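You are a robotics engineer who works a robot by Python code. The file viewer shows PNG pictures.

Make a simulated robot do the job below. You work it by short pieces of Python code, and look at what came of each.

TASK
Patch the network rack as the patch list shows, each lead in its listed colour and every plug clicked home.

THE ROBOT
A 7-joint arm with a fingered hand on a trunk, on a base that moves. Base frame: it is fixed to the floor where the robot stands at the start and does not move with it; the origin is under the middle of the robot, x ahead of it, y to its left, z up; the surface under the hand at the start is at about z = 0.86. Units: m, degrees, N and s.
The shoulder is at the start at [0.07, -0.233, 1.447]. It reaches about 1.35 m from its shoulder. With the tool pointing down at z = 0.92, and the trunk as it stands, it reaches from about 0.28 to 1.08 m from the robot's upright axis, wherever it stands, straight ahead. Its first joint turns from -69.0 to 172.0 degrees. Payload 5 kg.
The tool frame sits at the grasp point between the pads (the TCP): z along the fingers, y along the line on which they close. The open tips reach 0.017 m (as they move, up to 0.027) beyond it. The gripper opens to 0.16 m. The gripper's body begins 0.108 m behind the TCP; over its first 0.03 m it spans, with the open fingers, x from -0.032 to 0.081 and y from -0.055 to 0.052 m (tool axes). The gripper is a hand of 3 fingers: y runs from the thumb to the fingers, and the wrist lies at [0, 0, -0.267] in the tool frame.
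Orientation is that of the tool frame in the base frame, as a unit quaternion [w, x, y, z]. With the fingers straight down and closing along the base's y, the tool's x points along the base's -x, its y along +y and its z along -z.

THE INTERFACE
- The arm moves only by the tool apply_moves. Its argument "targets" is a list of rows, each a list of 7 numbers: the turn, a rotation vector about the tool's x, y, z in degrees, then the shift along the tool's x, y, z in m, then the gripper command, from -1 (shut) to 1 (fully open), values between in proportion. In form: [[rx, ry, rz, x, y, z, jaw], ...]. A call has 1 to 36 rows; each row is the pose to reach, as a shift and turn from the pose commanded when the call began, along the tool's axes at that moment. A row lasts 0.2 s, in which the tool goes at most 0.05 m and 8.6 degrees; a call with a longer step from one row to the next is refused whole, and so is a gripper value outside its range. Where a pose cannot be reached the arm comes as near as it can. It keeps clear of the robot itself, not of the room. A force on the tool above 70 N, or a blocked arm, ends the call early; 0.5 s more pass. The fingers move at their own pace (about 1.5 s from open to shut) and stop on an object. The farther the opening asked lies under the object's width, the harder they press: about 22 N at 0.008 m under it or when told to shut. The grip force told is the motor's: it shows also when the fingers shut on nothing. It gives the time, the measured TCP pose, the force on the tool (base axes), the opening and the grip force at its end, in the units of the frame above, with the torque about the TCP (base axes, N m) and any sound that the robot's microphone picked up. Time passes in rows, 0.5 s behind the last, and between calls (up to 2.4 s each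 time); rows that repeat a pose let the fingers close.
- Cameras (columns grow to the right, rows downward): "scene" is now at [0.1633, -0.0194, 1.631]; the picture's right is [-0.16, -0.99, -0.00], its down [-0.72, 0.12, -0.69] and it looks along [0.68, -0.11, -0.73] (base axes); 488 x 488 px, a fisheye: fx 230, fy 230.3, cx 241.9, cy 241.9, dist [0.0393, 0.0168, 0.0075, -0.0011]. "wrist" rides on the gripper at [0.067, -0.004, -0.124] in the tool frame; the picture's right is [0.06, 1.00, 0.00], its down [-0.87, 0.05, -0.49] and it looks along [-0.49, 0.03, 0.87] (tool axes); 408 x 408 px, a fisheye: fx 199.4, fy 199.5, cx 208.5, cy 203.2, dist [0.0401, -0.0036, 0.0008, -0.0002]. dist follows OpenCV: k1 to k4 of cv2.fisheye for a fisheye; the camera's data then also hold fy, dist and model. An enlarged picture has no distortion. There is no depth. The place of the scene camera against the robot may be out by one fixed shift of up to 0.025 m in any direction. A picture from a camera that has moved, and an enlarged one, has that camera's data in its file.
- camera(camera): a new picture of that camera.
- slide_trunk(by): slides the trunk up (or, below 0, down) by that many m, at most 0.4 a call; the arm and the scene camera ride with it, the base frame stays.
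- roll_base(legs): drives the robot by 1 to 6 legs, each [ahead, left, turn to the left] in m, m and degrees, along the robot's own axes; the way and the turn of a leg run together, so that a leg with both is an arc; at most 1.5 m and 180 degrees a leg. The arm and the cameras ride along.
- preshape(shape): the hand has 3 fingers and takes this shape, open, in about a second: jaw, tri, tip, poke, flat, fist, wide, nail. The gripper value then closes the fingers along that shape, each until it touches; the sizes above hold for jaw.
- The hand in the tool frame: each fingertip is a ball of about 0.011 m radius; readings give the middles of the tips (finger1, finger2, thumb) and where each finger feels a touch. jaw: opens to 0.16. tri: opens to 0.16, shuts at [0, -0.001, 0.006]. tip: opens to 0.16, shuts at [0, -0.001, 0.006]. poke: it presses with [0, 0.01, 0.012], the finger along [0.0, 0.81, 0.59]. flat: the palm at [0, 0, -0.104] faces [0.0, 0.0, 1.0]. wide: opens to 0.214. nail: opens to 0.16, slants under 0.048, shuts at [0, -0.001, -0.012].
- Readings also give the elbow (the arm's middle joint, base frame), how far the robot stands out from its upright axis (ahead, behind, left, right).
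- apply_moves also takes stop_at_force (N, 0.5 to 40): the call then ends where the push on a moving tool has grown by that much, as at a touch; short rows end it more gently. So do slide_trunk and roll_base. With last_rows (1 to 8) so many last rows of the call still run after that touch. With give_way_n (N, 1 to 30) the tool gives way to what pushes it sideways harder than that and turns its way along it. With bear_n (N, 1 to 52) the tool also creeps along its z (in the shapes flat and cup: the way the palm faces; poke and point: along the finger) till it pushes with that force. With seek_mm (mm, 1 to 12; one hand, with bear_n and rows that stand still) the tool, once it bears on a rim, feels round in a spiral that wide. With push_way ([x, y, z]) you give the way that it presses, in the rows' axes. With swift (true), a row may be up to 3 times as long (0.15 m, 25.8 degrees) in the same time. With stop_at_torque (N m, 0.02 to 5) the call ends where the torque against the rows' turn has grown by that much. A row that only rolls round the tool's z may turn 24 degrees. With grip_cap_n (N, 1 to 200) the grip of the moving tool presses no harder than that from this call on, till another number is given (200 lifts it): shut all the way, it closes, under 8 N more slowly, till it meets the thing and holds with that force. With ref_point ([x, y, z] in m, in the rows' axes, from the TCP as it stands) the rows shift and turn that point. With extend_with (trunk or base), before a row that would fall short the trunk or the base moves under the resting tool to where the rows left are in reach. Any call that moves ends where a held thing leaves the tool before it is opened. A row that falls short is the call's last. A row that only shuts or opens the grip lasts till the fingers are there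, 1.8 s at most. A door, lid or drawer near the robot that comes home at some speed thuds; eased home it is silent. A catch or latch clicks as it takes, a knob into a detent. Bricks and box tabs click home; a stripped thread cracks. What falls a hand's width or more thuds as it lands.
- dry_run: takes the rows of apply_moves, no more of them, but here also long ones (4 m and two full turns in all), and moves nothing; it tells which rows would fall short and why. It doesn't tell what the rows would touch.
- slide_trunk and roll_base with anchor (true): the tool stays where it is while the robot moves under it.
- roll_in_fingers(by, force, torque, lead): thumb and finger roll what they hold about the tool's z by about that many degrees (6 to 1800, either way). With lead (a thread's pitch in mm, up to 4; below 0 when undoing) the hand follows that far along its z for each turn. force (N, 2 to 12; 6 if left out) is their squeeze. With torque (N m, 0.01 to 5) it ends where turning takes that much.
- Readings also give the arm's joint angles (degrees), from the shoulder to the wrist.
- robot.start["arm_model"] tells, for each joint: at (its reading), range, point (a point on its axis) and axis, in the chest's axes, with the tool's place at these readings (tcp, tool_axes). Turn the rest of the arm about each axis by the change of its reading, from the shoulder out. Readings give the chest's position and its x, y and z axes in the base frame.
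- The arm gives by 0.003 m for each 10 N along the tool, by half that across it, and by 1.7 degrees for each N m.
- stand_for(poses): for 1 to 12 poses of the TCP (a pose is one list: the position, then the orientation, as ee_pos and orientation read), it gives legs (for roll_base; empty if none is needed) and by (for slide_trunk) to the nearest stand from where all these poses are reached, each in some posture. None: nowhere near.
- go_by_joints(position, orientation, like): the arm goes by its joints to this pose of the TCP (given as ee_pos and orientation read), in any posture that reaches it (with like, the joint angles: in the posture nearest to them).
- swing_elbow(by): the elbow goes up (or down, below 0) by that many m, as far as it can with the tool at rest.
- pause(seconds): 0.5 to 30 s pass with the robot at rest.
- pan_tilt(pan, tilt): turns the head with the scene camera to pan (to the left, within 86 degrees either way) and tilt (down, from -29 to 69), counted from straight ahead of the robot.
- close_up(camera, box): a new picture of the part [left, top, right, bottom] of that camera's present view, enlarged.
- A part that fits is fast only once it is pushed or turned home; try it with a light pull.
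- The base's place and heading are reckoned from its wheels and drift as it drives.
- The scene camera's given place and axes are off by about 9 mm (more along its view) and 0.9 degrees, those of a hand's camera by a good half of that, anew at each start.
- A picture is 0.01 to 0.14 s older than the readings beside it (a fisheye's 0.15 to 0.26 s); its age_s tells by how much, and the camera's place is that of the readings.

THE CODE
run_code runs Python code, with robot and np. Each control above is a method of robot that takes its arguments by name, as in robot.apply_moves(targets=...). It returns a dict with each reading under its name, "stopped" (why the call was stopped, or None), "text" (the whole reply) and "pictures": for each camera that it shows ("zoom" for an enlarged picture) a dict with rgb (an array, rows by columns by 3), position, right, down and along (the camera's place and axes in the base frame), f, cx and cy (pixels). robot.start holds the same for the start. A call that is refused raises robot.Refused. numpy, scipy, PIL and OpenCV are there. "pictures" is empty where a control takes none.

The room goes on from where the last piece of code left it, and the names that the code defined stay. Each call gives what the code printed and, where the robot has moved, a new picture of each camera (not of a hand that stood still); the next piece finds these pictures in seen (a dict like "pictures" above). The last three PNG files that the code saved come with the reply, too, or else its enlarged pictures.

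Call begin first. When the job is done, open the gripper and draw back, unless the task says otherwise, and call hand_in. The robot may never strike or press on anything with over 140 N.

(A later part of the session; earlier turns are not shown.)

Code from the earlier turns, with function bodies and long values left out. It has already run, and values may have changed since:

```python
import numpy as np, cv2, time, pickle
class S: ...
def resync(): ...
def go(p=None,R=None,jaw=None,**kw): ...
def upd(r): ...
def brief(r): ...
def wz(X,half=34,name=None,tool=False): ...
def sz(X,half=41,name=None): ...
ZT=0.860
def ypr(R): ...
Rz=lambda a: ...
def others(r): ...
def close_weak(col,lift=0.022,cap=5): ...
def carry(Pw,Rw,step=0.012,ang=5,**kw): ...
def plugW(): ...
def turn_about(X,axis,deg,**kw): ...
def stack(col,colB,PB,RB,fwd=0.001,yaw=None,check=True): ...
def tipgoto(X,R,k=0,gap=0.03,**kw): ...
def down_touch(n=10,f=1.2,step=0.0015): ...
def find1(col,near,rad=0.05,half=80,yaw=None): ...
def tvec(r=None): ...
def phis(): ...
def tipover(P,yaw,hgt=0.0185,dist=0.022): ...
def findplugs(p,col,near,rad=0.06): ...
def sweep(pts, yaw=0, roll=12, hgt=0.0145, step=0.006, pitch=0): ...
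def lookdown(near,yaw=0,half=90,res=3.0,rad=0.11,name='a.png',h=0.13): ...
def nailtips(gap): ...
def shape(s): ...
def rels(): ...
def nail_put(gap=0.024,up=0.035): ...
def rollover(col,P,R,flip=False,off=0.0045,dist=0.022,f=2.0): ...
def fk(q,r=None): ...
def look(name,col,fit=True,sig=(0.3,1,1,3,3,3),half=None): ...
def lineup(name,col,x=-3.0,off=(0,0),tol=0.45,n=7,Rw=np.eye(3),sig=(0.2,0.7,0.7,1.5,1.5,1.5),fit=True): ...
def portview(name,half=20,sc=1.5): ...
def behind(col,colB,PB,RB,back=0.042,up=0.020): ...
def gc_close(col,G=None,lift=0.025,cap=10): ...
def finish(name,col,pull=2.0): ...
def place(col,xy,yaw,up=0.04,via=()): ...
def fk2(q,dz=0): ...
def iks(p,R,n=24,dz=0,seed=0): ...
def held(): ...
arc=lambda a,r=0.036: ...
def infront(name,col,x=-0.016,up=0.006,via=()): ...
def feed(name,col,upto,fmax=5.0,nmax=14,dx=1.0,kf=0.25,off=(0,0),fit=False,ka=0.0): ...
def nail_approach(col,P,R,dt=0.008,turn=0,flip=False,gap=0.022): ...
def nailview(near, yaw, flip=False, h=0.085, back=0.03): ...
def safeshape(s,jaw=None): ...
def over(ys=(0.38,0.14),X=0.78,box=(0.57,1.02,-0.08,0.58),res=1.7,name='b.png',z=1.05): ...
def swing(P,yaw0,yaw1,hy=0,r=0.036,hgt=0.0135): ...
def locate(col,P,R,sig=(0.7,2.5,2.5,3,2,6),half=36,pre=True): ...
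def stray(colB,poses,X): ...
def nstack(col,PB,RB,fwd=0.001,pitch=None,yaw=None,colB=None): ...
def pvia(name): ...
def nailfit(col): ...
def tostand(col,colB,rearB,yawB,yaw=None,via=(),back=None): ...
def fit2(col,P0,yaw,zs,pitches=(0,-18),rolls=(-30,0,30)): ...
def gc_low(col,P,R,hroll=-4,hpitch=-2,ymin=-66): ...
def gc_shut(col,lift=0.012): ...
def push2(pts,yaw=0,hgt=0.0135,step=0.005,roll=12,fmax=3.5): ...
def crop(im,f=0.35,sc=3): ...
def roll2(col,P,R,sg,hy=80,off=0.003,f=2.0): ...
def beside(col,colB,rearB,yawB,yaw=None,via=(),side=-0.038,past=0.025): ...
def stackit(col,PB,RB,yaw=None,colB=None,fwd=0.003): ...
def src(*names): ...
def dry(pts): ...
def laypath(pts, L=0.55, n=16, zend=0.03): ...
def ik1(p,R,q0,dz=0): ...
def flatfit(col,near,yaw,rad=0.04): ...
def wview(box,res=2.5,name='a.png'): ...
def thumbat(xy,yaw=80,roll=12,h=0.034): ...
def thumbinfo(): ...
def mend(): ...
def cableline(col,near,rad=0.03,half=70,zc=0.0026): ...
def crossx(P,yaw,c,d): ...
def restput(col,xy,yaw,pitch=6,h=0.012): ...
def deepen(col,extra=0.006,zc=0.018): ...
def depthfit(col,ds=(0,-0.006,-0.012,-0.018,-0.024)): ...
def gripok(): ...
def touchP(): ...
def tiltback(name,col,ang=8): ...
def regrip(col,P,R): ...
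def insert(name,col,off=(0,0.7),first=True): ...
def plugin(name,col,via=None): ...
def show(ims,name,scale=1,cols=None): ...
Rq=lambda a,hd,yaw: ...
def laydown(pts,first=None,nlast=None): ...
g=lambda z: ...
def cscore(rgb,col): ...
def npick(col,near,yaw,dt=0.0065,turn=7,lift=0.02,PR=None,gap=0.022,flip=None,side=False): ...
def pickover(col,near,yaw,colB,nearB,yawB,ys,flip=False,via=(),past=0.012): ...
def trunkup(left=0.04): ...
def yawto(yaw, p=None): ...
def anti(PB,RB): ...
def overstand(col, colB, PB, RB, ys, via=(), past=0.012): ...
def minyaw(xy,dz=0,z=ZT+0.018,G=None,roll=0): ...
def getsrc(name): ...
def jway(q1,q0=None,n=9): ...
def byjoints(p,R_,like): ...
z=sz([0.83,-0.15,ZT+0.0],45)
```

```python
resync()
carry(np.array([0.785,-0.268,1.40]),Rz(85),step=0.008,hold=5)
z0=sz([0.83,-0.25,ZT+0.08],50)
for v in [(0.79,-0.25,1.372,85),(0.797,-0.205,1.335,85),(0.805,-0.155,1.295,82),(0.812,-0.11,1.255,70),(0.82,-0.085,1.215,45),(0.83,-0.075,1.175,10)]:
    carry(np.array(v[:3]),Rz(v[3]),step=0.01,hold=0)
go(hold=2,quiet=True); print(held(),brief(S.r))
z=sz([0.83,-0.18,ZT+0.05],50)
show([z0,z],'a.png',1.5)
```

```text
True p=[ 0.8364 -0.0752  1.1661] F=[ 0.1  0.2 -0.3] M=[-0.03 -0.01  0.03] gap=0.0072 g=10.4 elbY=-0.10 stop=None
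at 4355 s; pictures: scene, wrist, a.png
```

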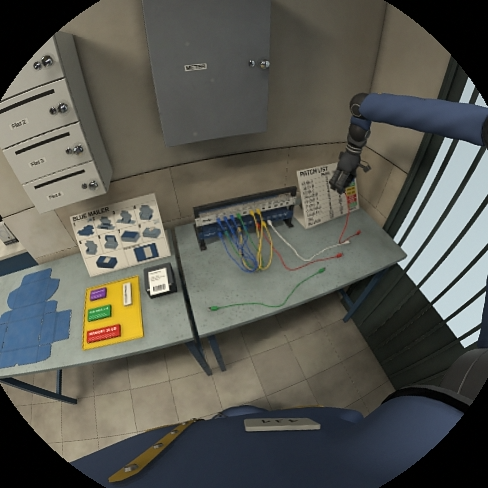

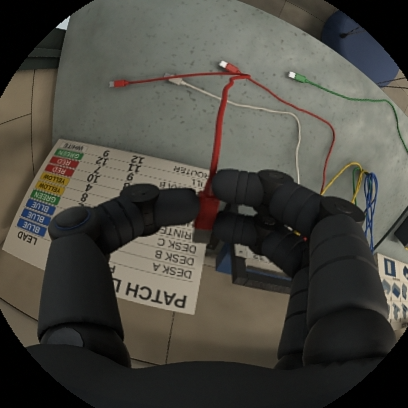

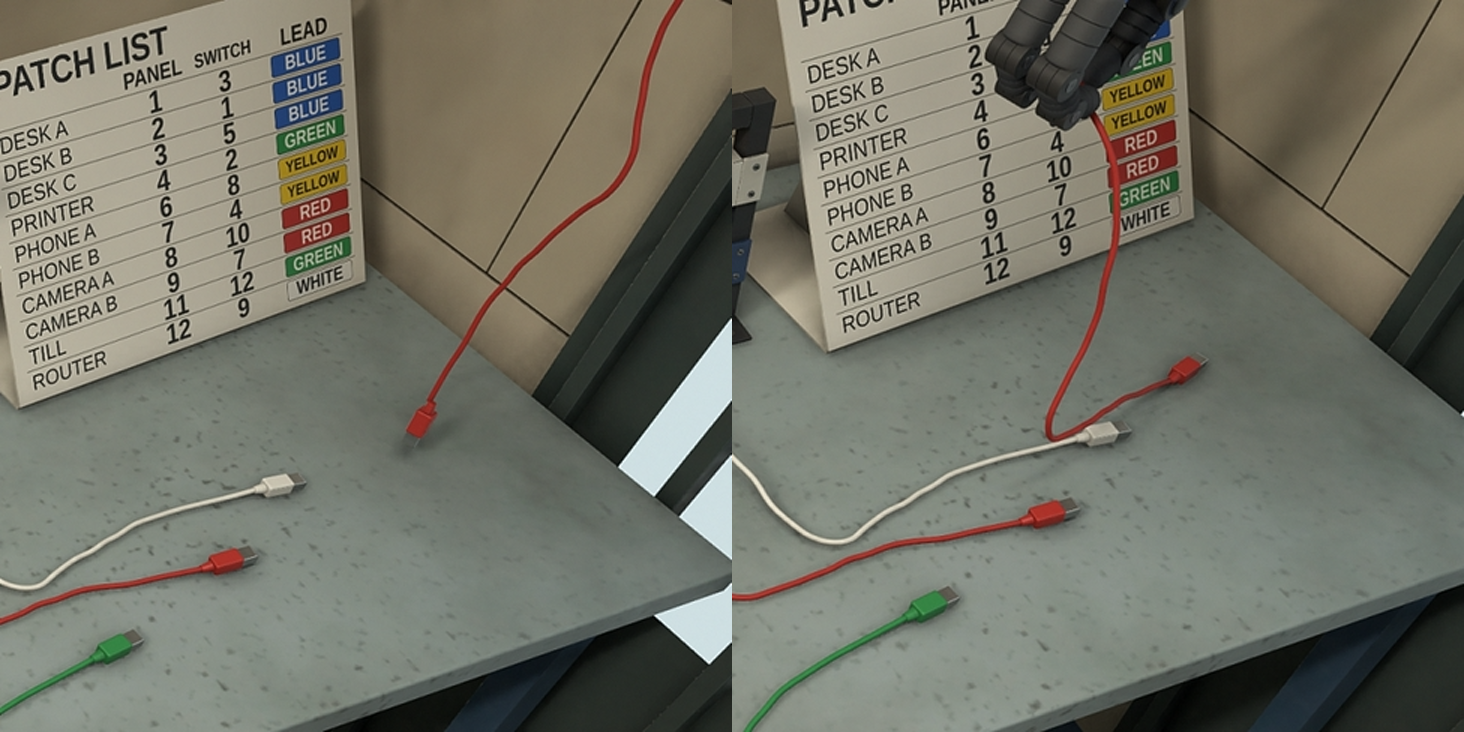

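```python
for v in [(0.84,-0.085,1.135,-22),(0.85,-0.115,1.09,-50),(0.853,-0.16,1.04,-72),(0.85,-0.21,0.99,-86),(0.84,-0.24,0.95,-90)]:
    carry(np.array(v[:3]),Rz(v[3]),step=0.01,hold=0)
go(hold=2,quiet=True); print(held(),brief(S.r))
z=sz([0.83,-0.18,ZT+0.02],45)
show([z,wz([0.81,-0.24,ZT],75)],'a.png',1.5)
```

```text
True p=[ 0.8414 -0.2489  0.9431] F=[-0.1  0.1 -0.4] M=[-0.05  0.04 -0.03] gap=0.0072 g=10.7 elbY=-0.05 stop=None
at 4368 s; pictures: scene, wrist, a.png
```

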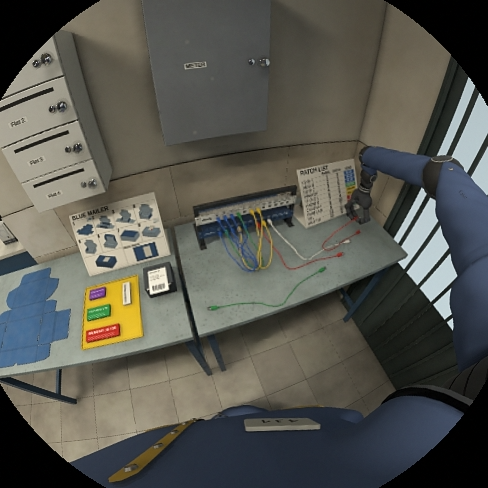

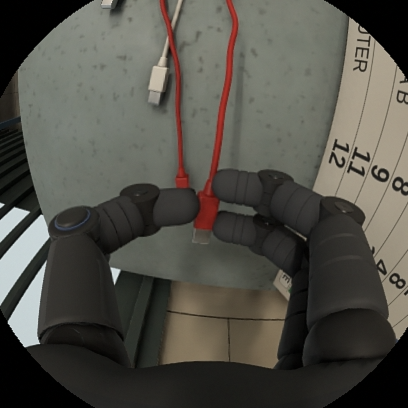

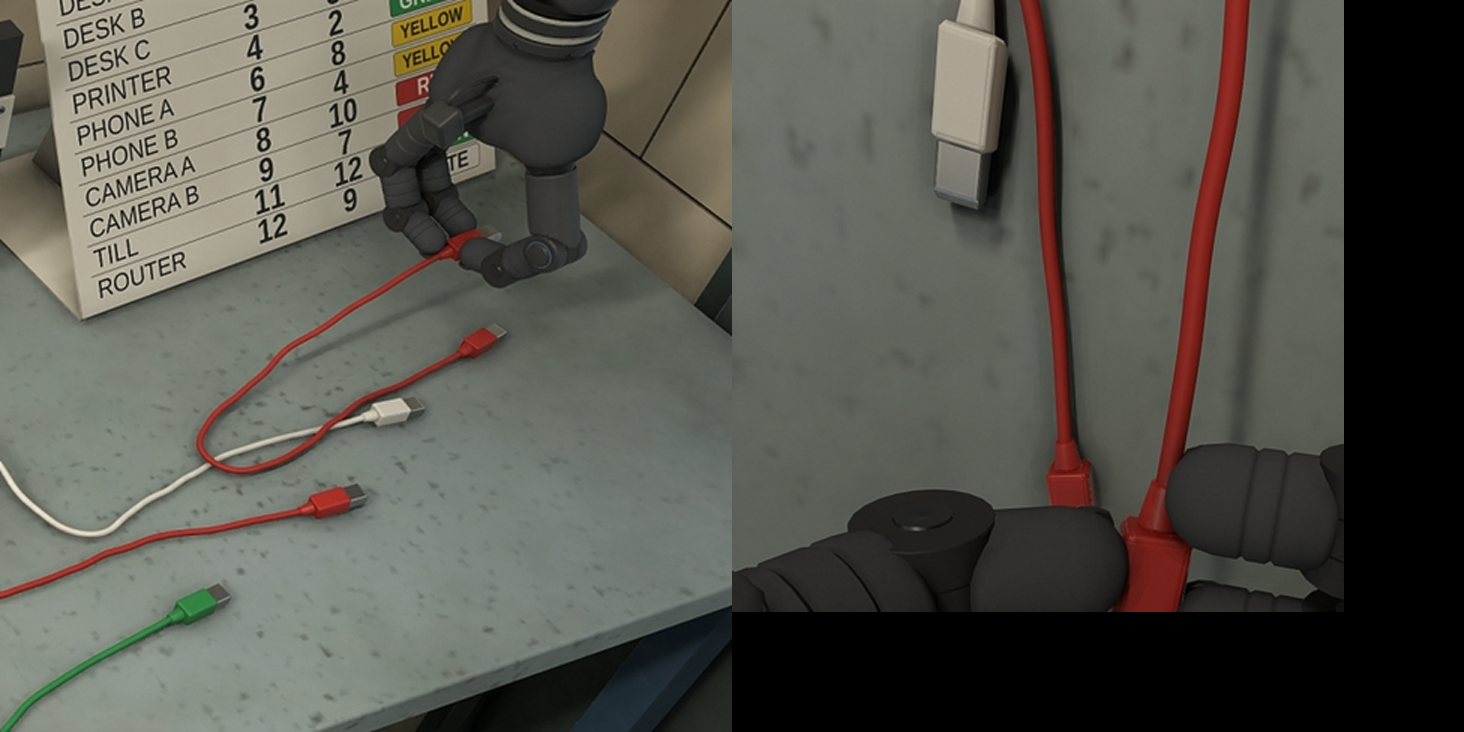

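```python
upd(robot.slide_trunk(by=-0.08,anchor=True)); resync()
carry(np.array([0.826,-0.292,0.935]),Rz(-90),step=0.008)
PB,RB,imB=flatfit('red',(0.82,-0.29),-78,rad=0.02)
show([imB,wz([0.82,-0.28,ZT],50)],'a.png',1.3); print(S.r['joint angles'])
```

```text
plug [ 0.8073 -0.2816  0.866 ] ypr [-59.3   0.9   1.8] q [0.56 0.53]
[87.7, 42.9, -117.1, 33.3, -72.5, 18.4, 67.6]
at 4373 s; pictures: scene, wrist, a.png
```

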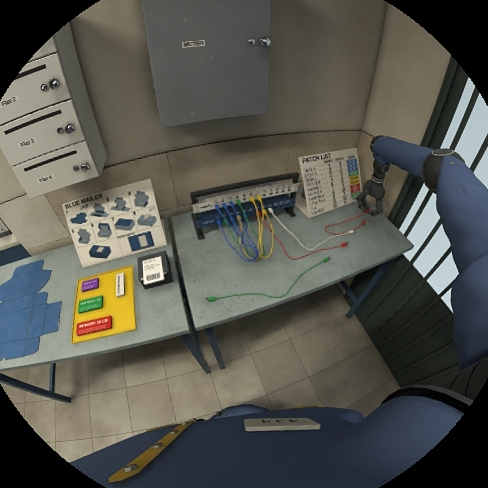

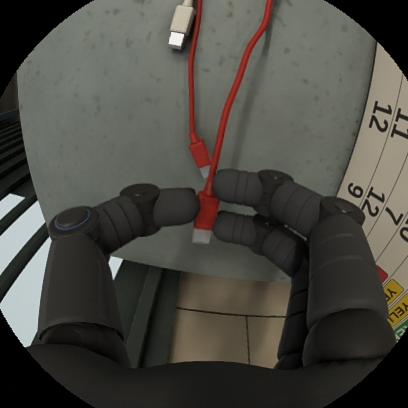

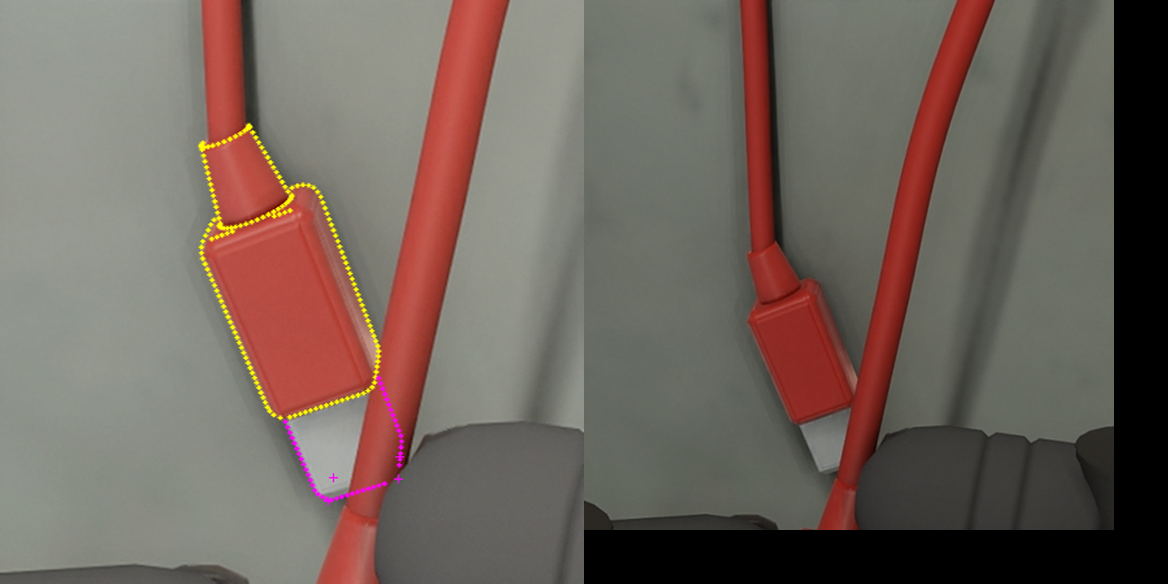

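```python
PA,RA,i2=overstand('red','red',PB,RB,-90,past=0.0)
assert np.linalg.norm(PA-PB)<0.008
P,R,ims=nstack('red',PA,RA,fwd=0.001,yaw=-90,pitch=0)
print(P,ypr(R),S.q)
show(i2+ims,'a.png',0.9)
```

```text
in hand [-89.4  -6.9  -1.3] q [0.53 0.54] [[-9.4, 11.0, 4.9], [20.2, 15.5, 2.8], [8.3, -16.4, 5.4]]
plug [ 0.8072 -0.2815  0.8665] ypr [-57.9   1.1   2.8] q 0.43
 stand [ 0.8073 -0.2814  0.8665] [ 0.8072 -0.2817  0.8662] [-59.3   0.9   1.8] [-57.9   1.1   2.8]
 down True F [-0.   0.1  2.2] plug [0.4 0.9 3.1]
plug [ 0.8148 -0.2827  0.879 ] ypr [-102.2   -1.7   -0.7] q 0.47
plug [ 0.8149 -0.2829  0.8787] ypr [-102.6   -0.4   -0.6] q 0.57
 on top [ 1.8 -1.9  0.7]
[ 0.8149 -0.2832  0.878 ] [-102.6   -0.4   -0.6] 0.5680164726819259
at 4383 s; pictures: scene, wrist, a.png
```

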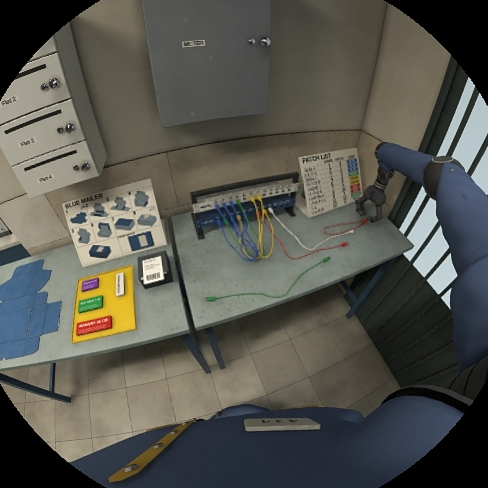

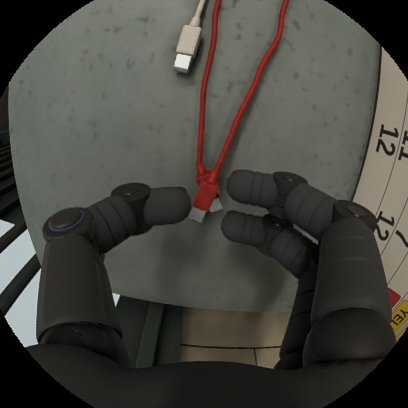

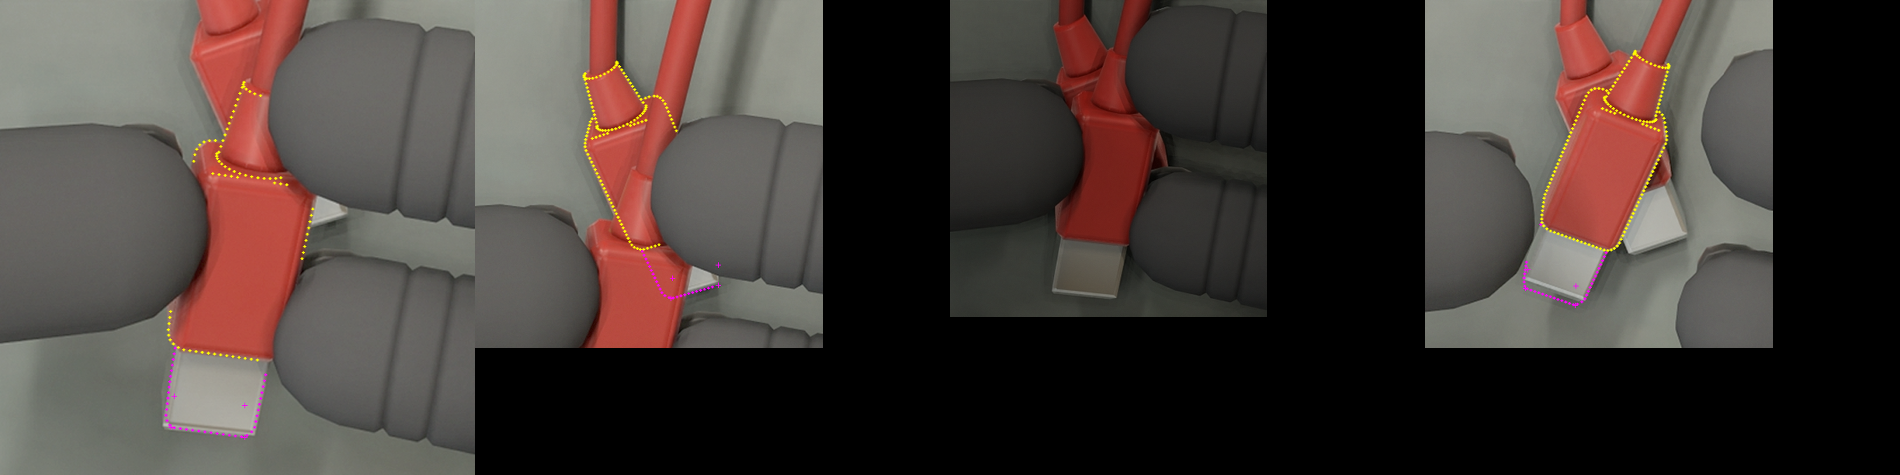

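```python
ims=regrip('red',P,R); print(S.r['joint angles'],S.elbow)
show(ims,'a.png',1)
```

```text
plug [ 0.816  -0.2817  0.8786] ypr [-103.    -0.7    0.1] q 0.53
 hover shift [ 0.   1.1 -0.1]
 tips [[-5.8, 17.7, 3.6], [6.6, -22.7, 3.0]] mend [-2.1  0.3 -2.9] F [0.  0.1 0.1] [] q 0.58
plug W [ 0.8155 -0.2839  0.8791] ypr [-102.7   -0.8    1.6] q 0.61 n 166 
 tips in plug [[-8.9, 17.3, 0.7], [10.9, 11.3, 23.2], [3.6, -23.0, 0.7]]
 F [ 0.   0.6 -0.1] []
[74.7, 50.7, -100.9, 70.2, -69.6, -57.0, 119.6] [ 0.4013 -0.0906  1.3183]
at 4401 s; pictures: scene, wrist, a.png
```

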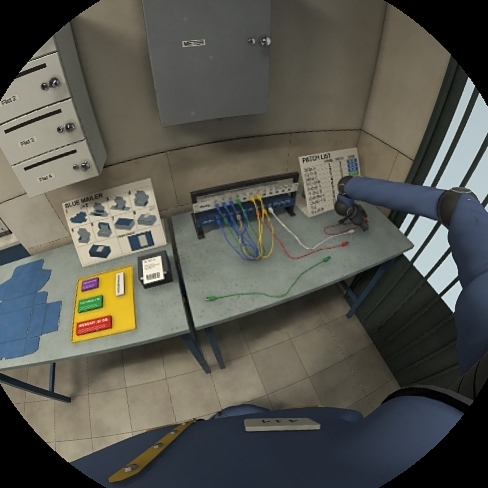

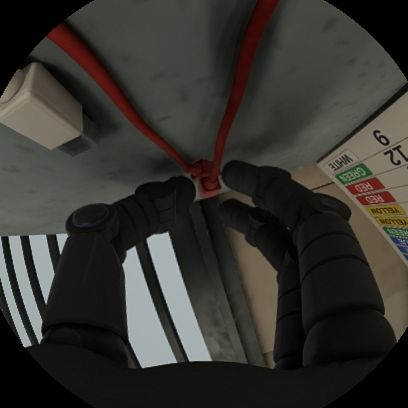

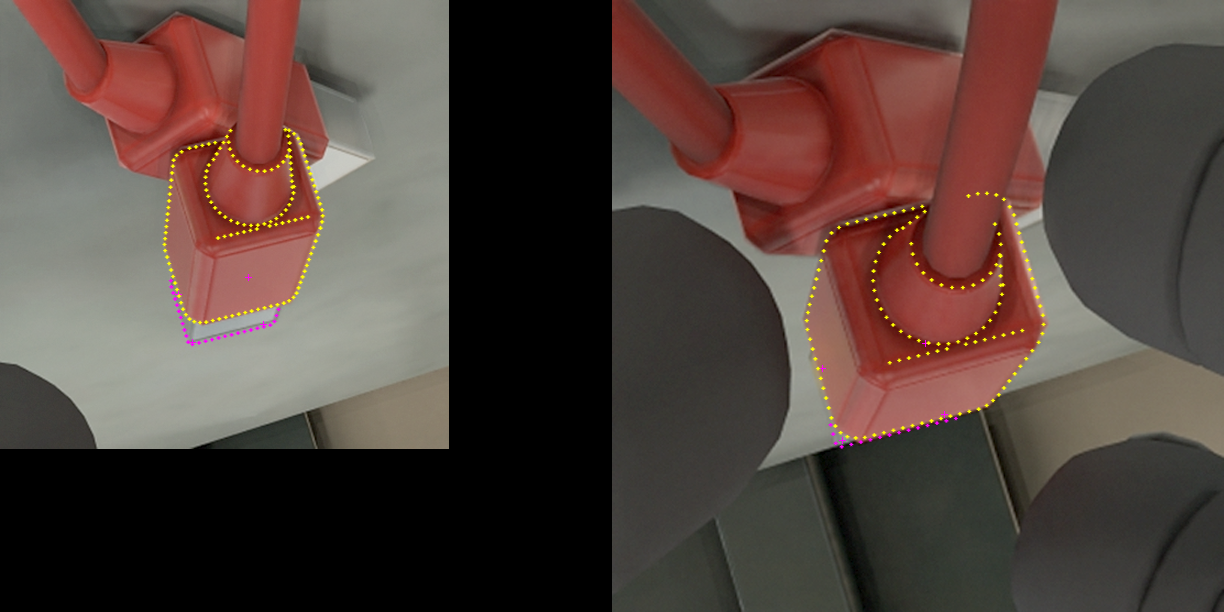

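```python
res=plugin('S10','red',via=[(0.815,-0.25,0.97,-88),(0.84,-0.14,1.08,-58),(0.87,-0.02,1.10,-30),(0.88,0.06,1.05,-12),(0.90,0.115,0.97,0)])
```

```text
before [[-8.9, 17.3, 0.7], [10.9, 11.3, 23.2], [3.6, -23.0, 0.7]]
 shut p=[ 0.8106 -0.2807  0.889 ] F=[-0.4  0.2  0.5] M=[0.02 0.01 0.  ] gap=0.0001 g=7.4 elbY=-0.09 stop=None [[-5.1, -6.3, -0.6], [6.5, -2.2, 12.6], [3.2, 8.4, 3.3]]
plug W [ 0.8171 -0.2839  0.8802] ypr [-101.2   -1.9   -5.2] q 0.63 n 67 
 tips in plug [[-5.7, 11.8, -0.9], [10.6, -5.9, 19.2], [2.4, -16.4, 0.9]]
 lifted p=[ 0.8118 -0.2798  0.9117] F=[ 0.4  0.3 -0. ] M=[ 0.02 -0.    0.03] gap=0.0001 g=6.9 elbY=-0.10 stop=None [[-5.5, -5.9, 0.2], [6.0, -2.7, 13.0], [2.8, 8.7, 4.5]]
plug W [ 0.8187 -0.2832  0.903 ] ypr [-100.7   -1.3   -7.9] q 0.63 n 66 
 tips in plug [[-6.8, 10.9, -0.7], [10.1, -7.3, 18.9], [2.1, -16.9, 0.0]]
 front [-15.3   2.   -0.5] [ 1.7  2.3 -0.9] p=[0.9459 0.1318 0.9369] F=[ 0.1 -0.1 -0.5] M=[ 0.01 -0.02 -0.02] gap=0.0000 g=8.9 elbY=-0.13 stop=None [[-4.1, -6.8, 0.4], [6.7, -4.6, 8.4], [2.6, 8.2, 3.5]] q 0.61
  line [-15.4   2.1  -0.5] [ 1.6  2.3 -1. ] F [ 0.1 -0.1 -0.5] reg 12 q 0.61
  line [-8.2  0.6  1.6] [-0.3  0.1  0.6] F [0.6 0.1 0.1] reg 11 q 0.59
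  line [-2.9 -0.2  1.5]
  line [-3.  -0.7  1.2] [-0.5 -0.6 -1.3] F [-0.1  0.2  0.1] reg 18 q 0.54
  feed mm/N -1.6/-0.0 -0.4/0.1 0.8/0.3 1.1/-0.1 2.0/1.1 2.8/1.7 3.4/3.1 4.2/3.9 5.5/3.6 -> deep nose [5.5 0.4 1. ] [ 0.8 -0.7 -2.7] F [-3.6 -0.1 -0.7] []
  feed mm/N 6.8/4.1 7.3/5.9 8.1/7.9 8.8/10.1 9.5/11.6 11.9/10.4 12.8/9.8 -> snap nose [12.8  1.1  0.7] [ 1.8 -0.5 -3. ] F [-9.8 -0.1 -1.5] ['heard: snap']
 pull 2.5 N nose [12.2  1.2  0.8] after 5 steps []
plug [0.9747 0.1388 0.9297] ypr [ 1.3  1.3 -0.4] q 0.64
 seated rear [-25.3  -0.7   1.2] [-0.3  0.   0.4]
done
at 4449 s; pictures: scene, wrist, a.png
```

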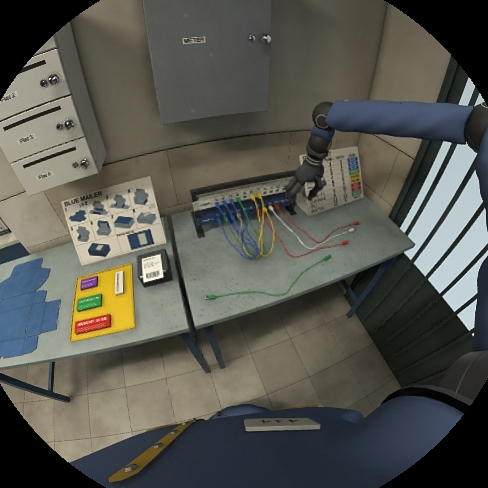

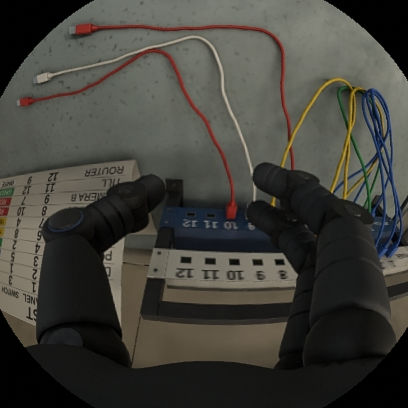

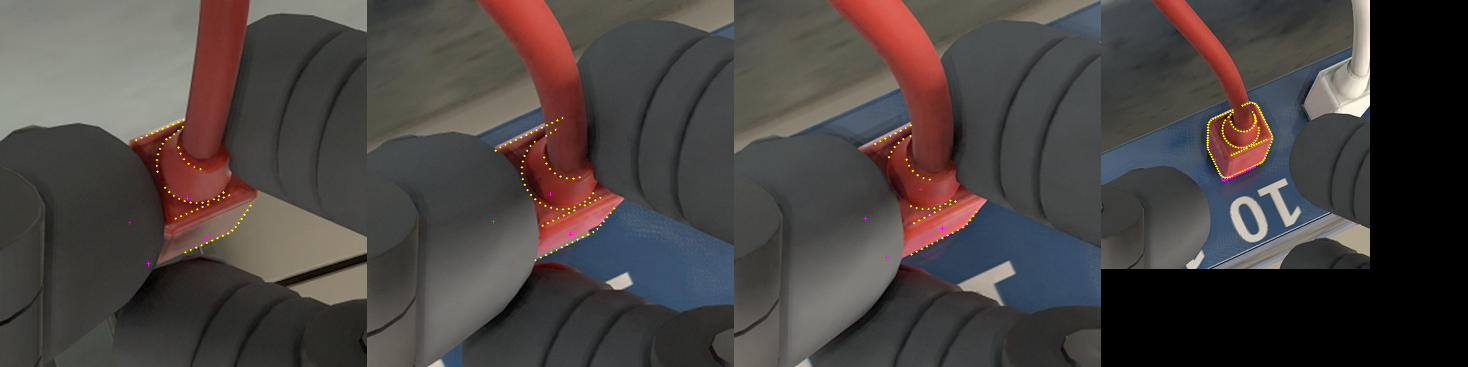

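```python
r=over(ys=(0.12,-0.05,-0.2),X=0.77,box=(0.60,1.02,-0.36,0.30),res=1.8,z=1.10)
```

```text
at 4454 s; pictures: scene, wrist, b.png
```

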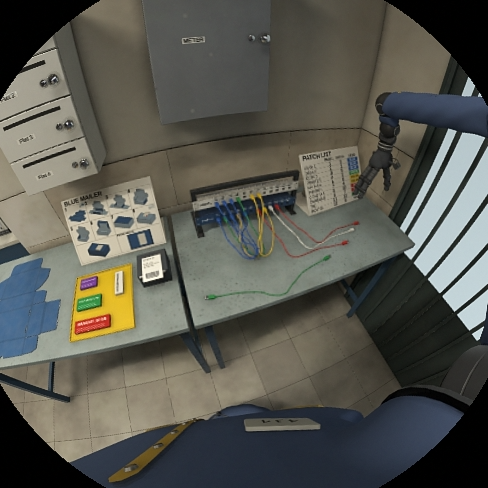

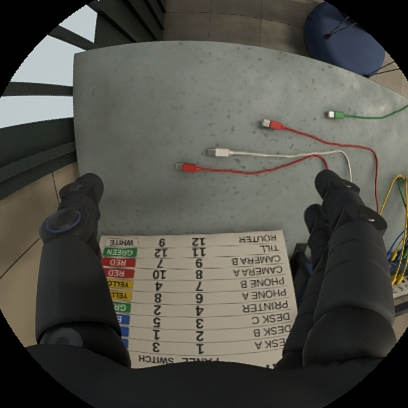

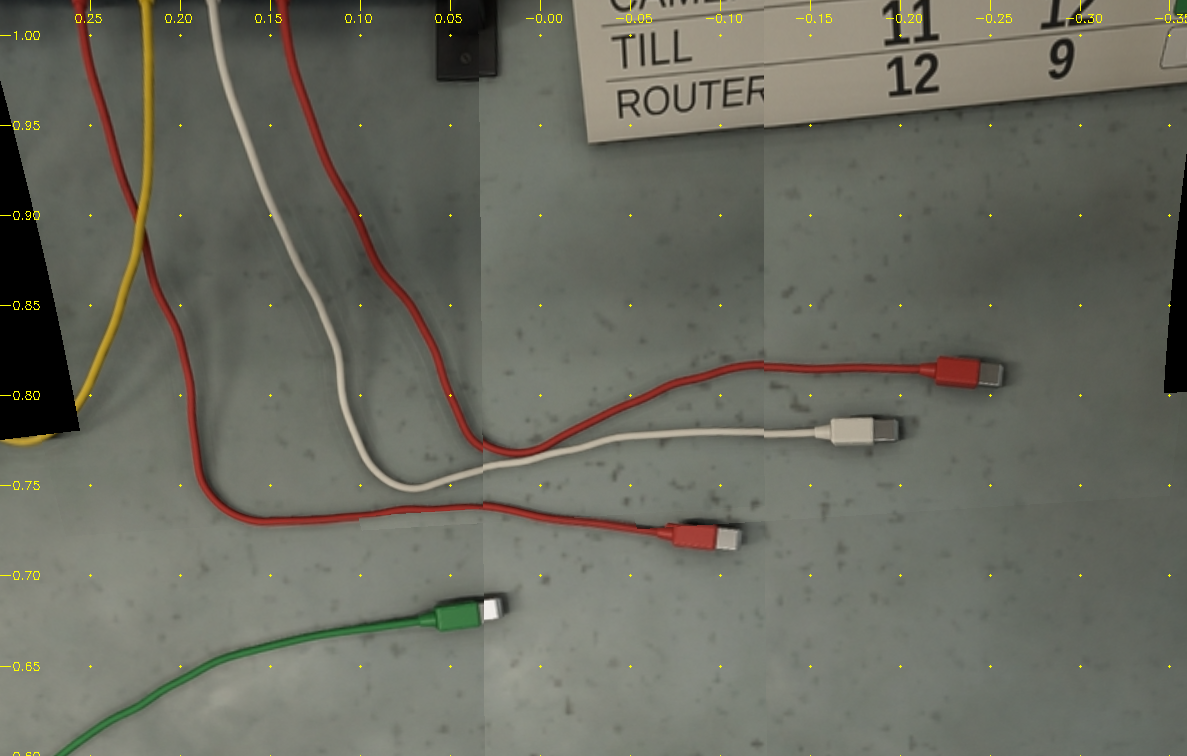

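```python
PB,RB,ims=pickover('red',(0.812,-0.232),-93,'white',(0.78,-0.173),-90,-92,flip=False,via=[(0.82,-0.17,0.93,-90),(0.80,-0.13,0.93,-90)],past=-0.012)
show(ims+[sz([0.80,-0.05,ZT],45)],'a.png',0.9); print(S.r['joint angles'])
```

```text
plug [ 0.7809 -0.1617  0.8659] ypr [-89.1   0.4   0.5] q [0.73 0.68]
plug [ 0.8158 -0.2206  0.8666] ypr [-95.7   0.6   0.3] q [0.69 0.62]
plug [ 0.8146 -0.2186  0.8668] ypr [-95.4   2.4  -0.2] q 0.64
 down True F [ 0.5 -0.4  2.6] [10.7 10.1 11.5]
 lifted p=[ 0.8153 -0.2267  0.8773] F=[-0.2 -0.   0.6] M=[ 0.01 -0.02  0.01] gap=0.0074 g=9.8 elbY=-0.08 stop=None [[-1.4, -8.7, 3.5], [1.3, -7.7, -0.4], [-3.5, 9.5, 2.4]]
plug W [ 0.8156 -0.2204  0.8868] ypr [-94.4   3.2  -1.7] q 0.59 n 116 
 tips in plug [[-9.9, 10.3, 2.4], [20.0, 15.5, 3.5], [7.1, -16.8, 4.9]]
 in hand [-91.7  -0.1  -0.1] q [0.58 0.56] [[-9.8, 10.4, 2.3], [20.1, 15.4, 3.5], [7.1, -16.8, 4.9]]
plug [ 0.7882 -0.1576  0.8656] ypr [-91.    8.9   1.1] q 0.42
 stand [ 0.7808 -0.1617  0.8665] [ 0.7881 -0.1573  0.8662] [-89.1   0.4   0.5] [-91.    8.9   1.1]
[89.6, 55.7, -114.1, 71.2, -65.4, 3.4, 93.3]
at 4482 s; pictures: scene, wrist, a.png
```

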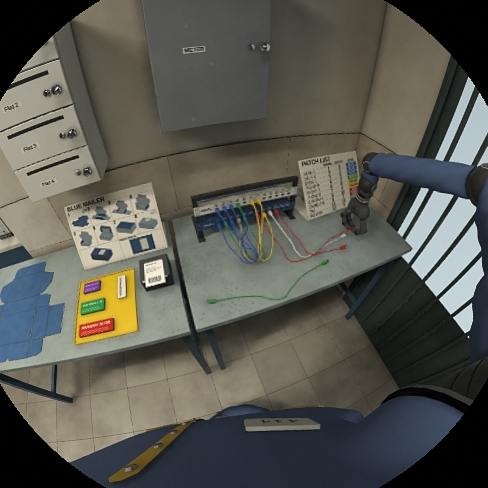

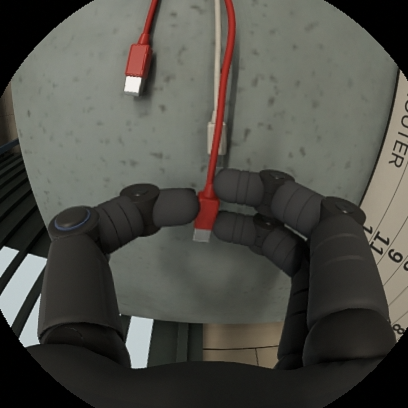

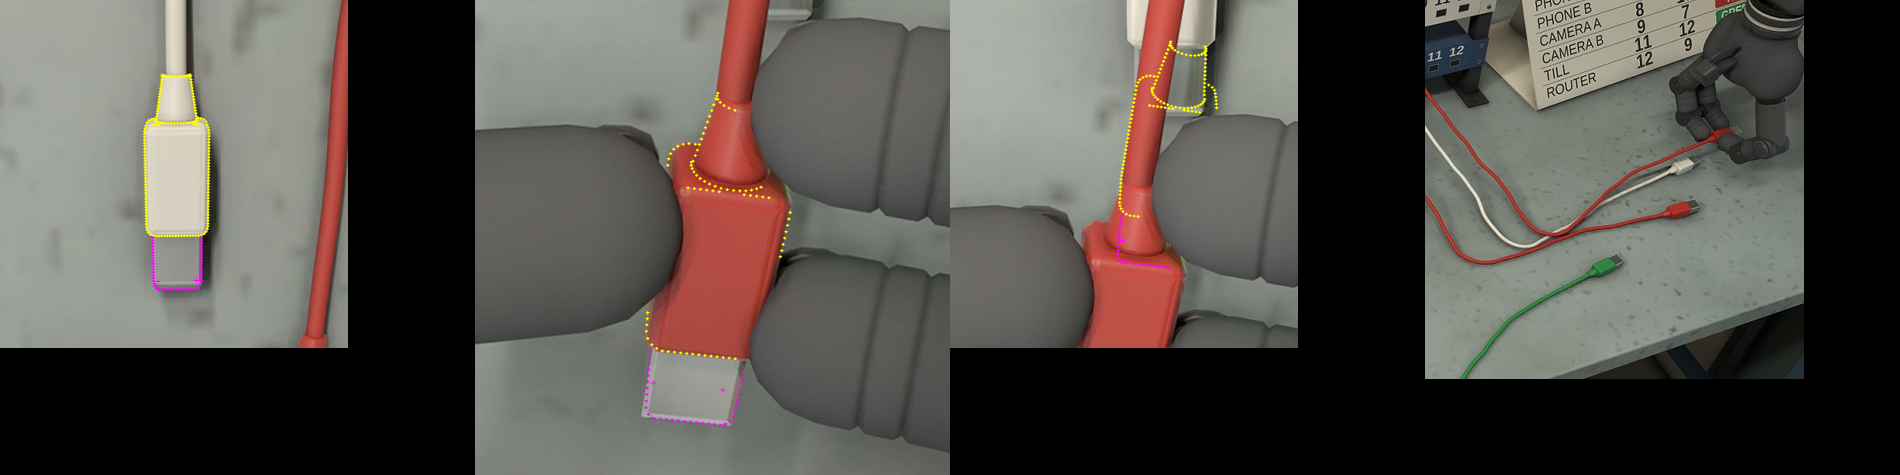

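```python
carry(np.array([0.805,-0.16,ZT+0.055]),Rz(-92),step=0.008)
PB,RB,imB=flatfit('white',(0.785,-0.145),-85,rad=0.025)
PA,RA,i2=overstand('red','white',PB,RB,-88,past=0.0)
show([imB]+i2,'a.png',1)
```

```text
plug [ 0.7828 -0.1238  0.8653] ypr [-83.    1.9   0.7] q [0.69 0.6 ]
 in hand [-88.2   0.    0.7] q [0.62 0.59] [[-9.7, 10.4, 2.1], [20.1, 15.5, 3.2], [7.2, -16.7, 4.9]]
plug [ 0.784  -0.124   0.8665] ypr [-82.9  -0.6   1. ] q 0.47
 stand [ 0.7829 -0.1235  0.8665] [ 0.7841 -0.1241  0.8662] [-83.    1.9   0.7] [-82.9  -0.6   1. ]
at 4487 s; pictures: scene, wrist, a.png
```

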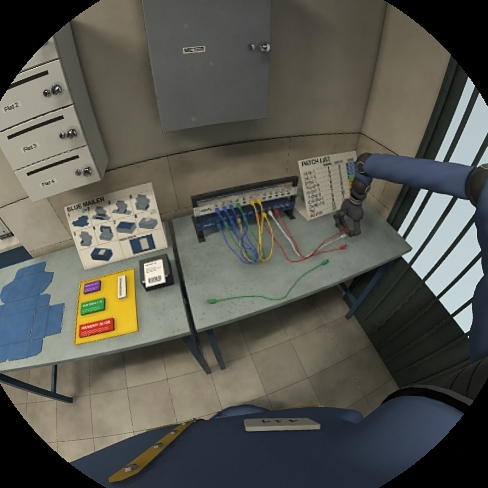

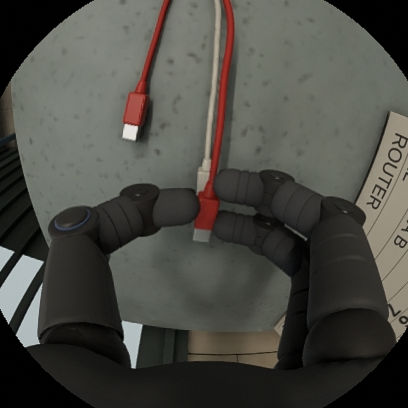

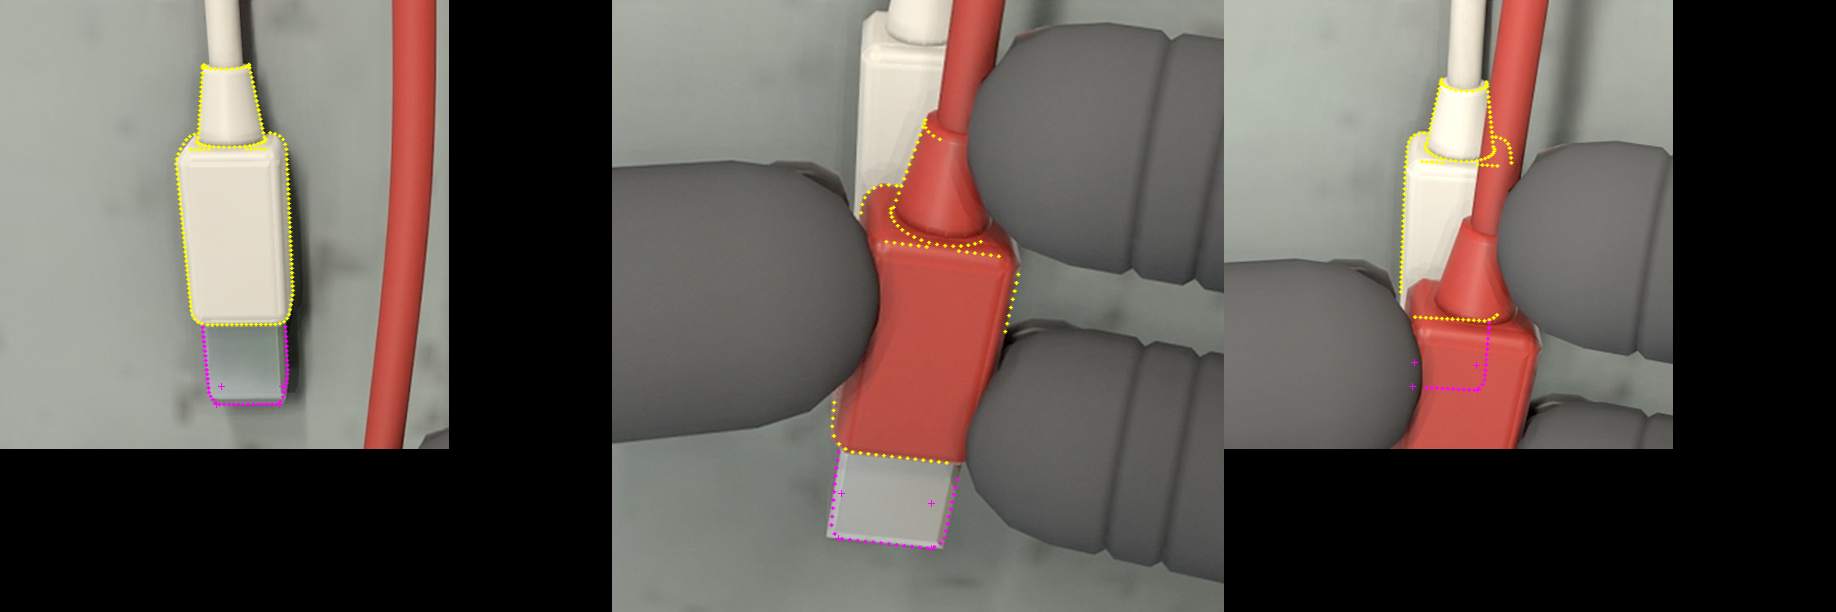

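```python
P,R,ims=nstack('red',PA,RA,fwd=0.0,yaw=-88,pitch=0)
print(P,ypr(R),S.q)
if abs(ypr(R)[2])<12 and S.q>0.4 and ypr(R)[0]>-108: ims+=regrip('red',P,R)
show(ims,'a.png',0.8); print(S.r['joint angles'])
```

```text
down True F [-0.3 -0.2  2.2] plug [0.4 1.1 1.7]
plug [ 0.7865 -0.1247  0.8796] ypr [-88.3   3.6  -0.7] q 0.62
plug [ 0.7864 -0.1245  0.88  ] ypr [-88.2   3.9  -0.6] q 0.64
 on top [ 1.4 -0.5  2. ]
[ 0.7866 -0.1255  0.878 ] [-88.2   3.9  -0.6] 0.6364868073964998
plug [ 0.7866 -0.1251  0.8773] ypr [-89.1  -0.9   0.3] q 0.58
 hover shift [ 0.  -0.  -0.8]
 tips [[-9.6, 14.2, 3.9], [3.1, -27.1, 2.2]] mend [ 1.5  4.2 -2.7] F [0.  0.  0.4] [] q 0.51
plug W [ 0.7855 -0.1258  0.8786] ypr [-89.   -1.    0.9] q 0.56 n 158 
 tips in plug [[-8.0, 19.0, 0.5], [13.0, 13.0, 21.5], [4.6, -22.4, -1.0]]
 F [-0.4 -0.4  0.2] []
[68.4, 53.0, -95.4, 91.3, -77.4, -68.1, 126.4]
at 4510 s; pictures: scene, wrist, a.png
```

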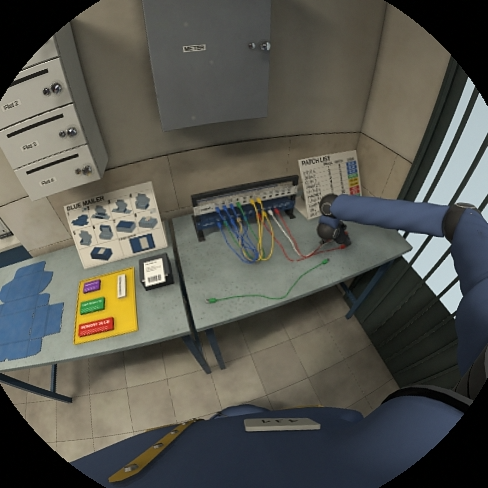

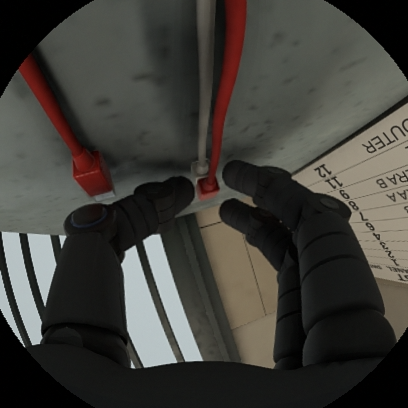

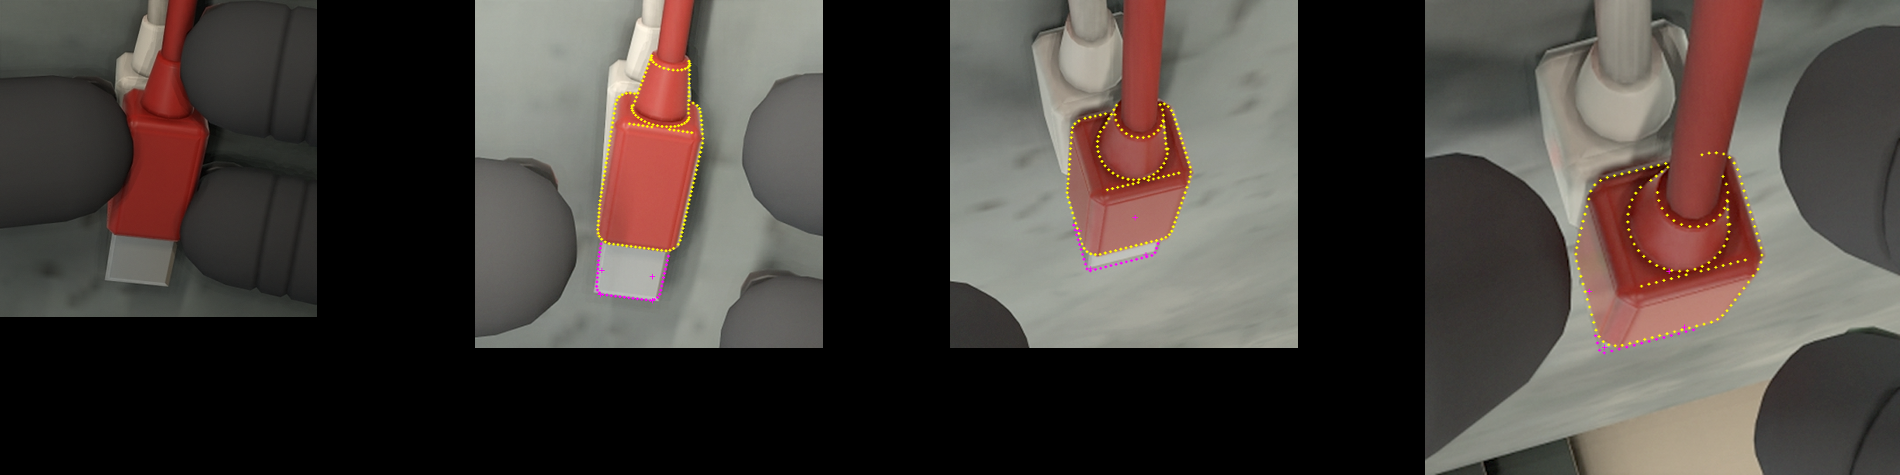

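```python
res=plugin('P8','red',via=[(0.80,-0.10,0.98,-75),(0.83,-0.02,1.12,-45),(0.86,0.10,1.17,-15),(0.88,0.17,1.12,0),(0.89,0.17,1.03,0)])
```

```text
before [[-8.0, 19.0, 0.5], [13.0, 13.0, 21.5], [4.6, -22.4, -1.0]]
 shut p=[ 0.7819 -0.1253  0.8875] F=[ 0.  -0.   0.3] M=[ 0.02 -0.01  0.05] gap=0.0048 g=8.2 elbY=-0.10 stop=None [[-5.3, -6.8, 1.2], [5.2, -3.9, 12.3], [3.0, 7.7, 3.2]]
plug W [ 0.7876 -0.1255  0.8792] ypr [-86.   -1.1  -5.1] q 0.57 n 77 
 tips in plug [[-5.3, 14.2, -0.6], [11.5, -2.9, 18.9], [3.3, -16.3, -0.4]]
 lifted p=[ 0.7816 -0.1262  0.9115] F=[-0.1  0.2  0. ] M=[-0.01  0.02 -0.01] gap=0.0036 g=10.1 elbY=-0.11 stop=None [[-4.7, -7.0, 2.2], [6.2, -3.6, 12.2], [2.9, 7.9, 2.6]]
plug W [ 0.7874 -0.1264  0.9033] ypr [-85.5   1.5  -5.8] q 0.59 n 74 
 tips in plug [[-6.0, 13.3, -0.1], [10.6, -5.4, 18.7], [3.0, -16.5, -0.6]]
 front [-17.3  -0.9   0.8] [0.5 0.5 0.8] p=[0.9449 0.1949 1.0229] F=[ 0.2  0.  -0.7] M=[ 0.03 -0.04 -0.01] gap=0.0024 g=9.8 elbY=-0.14 stop=None [[-3.6, -5.1, 1.8], [6.0, -2.3, 11.4], [3.1, 9.2, 2.1]] q 0.52
  line [-17.4  -0.9   0.8] [0.5 0.5 0.9] F [ 0.2  0.  -0.7] reg 17 q 0.53
  line [-6.4 -0.6  0.6] [-0.2 -0.2 -0.6] F [ 0.1 -0.1 -0.4] reg 15 q 0.51
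  line [-4.7 -0.3  1.1]
  line [-4.8 -0.8  0.5] [-1.5  0.9 -2. ] F [-0.3 -0.1 -0.4] reg 16 q 0.52
  line [-3.1  1.2  0.6] [ 1.4  1.  -0.9] F [-0.1  0.1 -0.4] reg 15 q 0.56
  line [-3.1  0.9 -0.2] [ 1.7  3.4 -2. ] F [ 0.4  0.4 -0.1] reg 15 q 0.55
  line [-3.2  0.1 -0.6] [-0.3  0.3 -0.4] F [ 0.1  0.2 -0.5] reg 13 q 0.57
  line [-3.1 -0.1  0.6]
  feed mm/N -1.7/0.1 -0.6/0.4 0.8/0.4 1.0/0.1 2.1/0.2 3.2/2.9 3.4/3.7 4.0/4.5 4.5/5.2 6.6/4.0 -> deep nose [ 6.6  0.1 -0.7] [-2.1  0.8 -3.1] F [-4.   0.8 -0.3] []
  feed mm/N 6.9/4.6 7.9/7.1 8.5/9.8 9.3/12.1 9.9/13.8 10.7/15.2 14.1/11.0 -> snap nose [14.1 -3.  -1.7] [-6.2  0.8 -2.8] F [-11.    1.3   0.8] ['heard: snap']
 pull 3.4 N nose [12.5 -2.9 -1. ] after 6 steps []
plug [0.9746 0.2019 1.0139] ypr [-0.  -1.1 -1.5] q 0.57
 seated rear [-25.4   0.   -0. ] [ 0.3 -0.2 -0.4]
done
at 4559 s; pictures: scene, wrist, a.png
```

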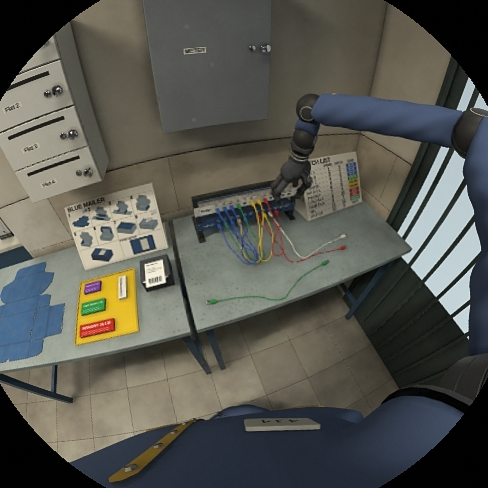

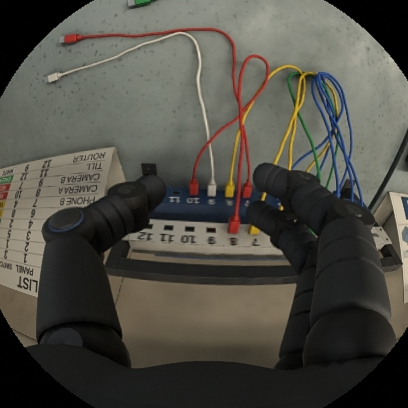

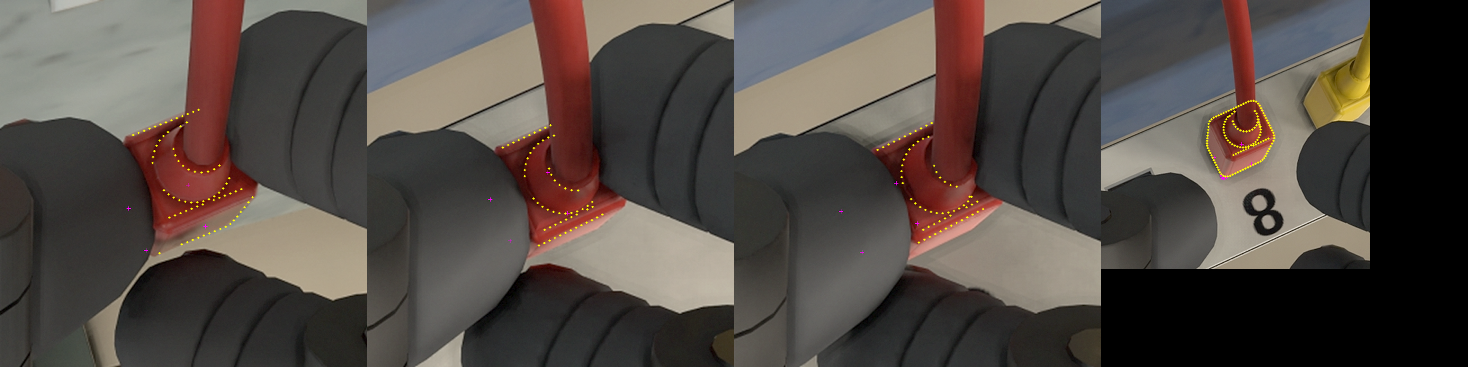

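```python
r=over(ys=(0.2,0.05,-0.1),X=0.76,box=(0.60,1.02,-0.26,0.36),res=1.8,z=1.10)
```

```text
at 4565 s; pictures: scene, wrist, b.png
```

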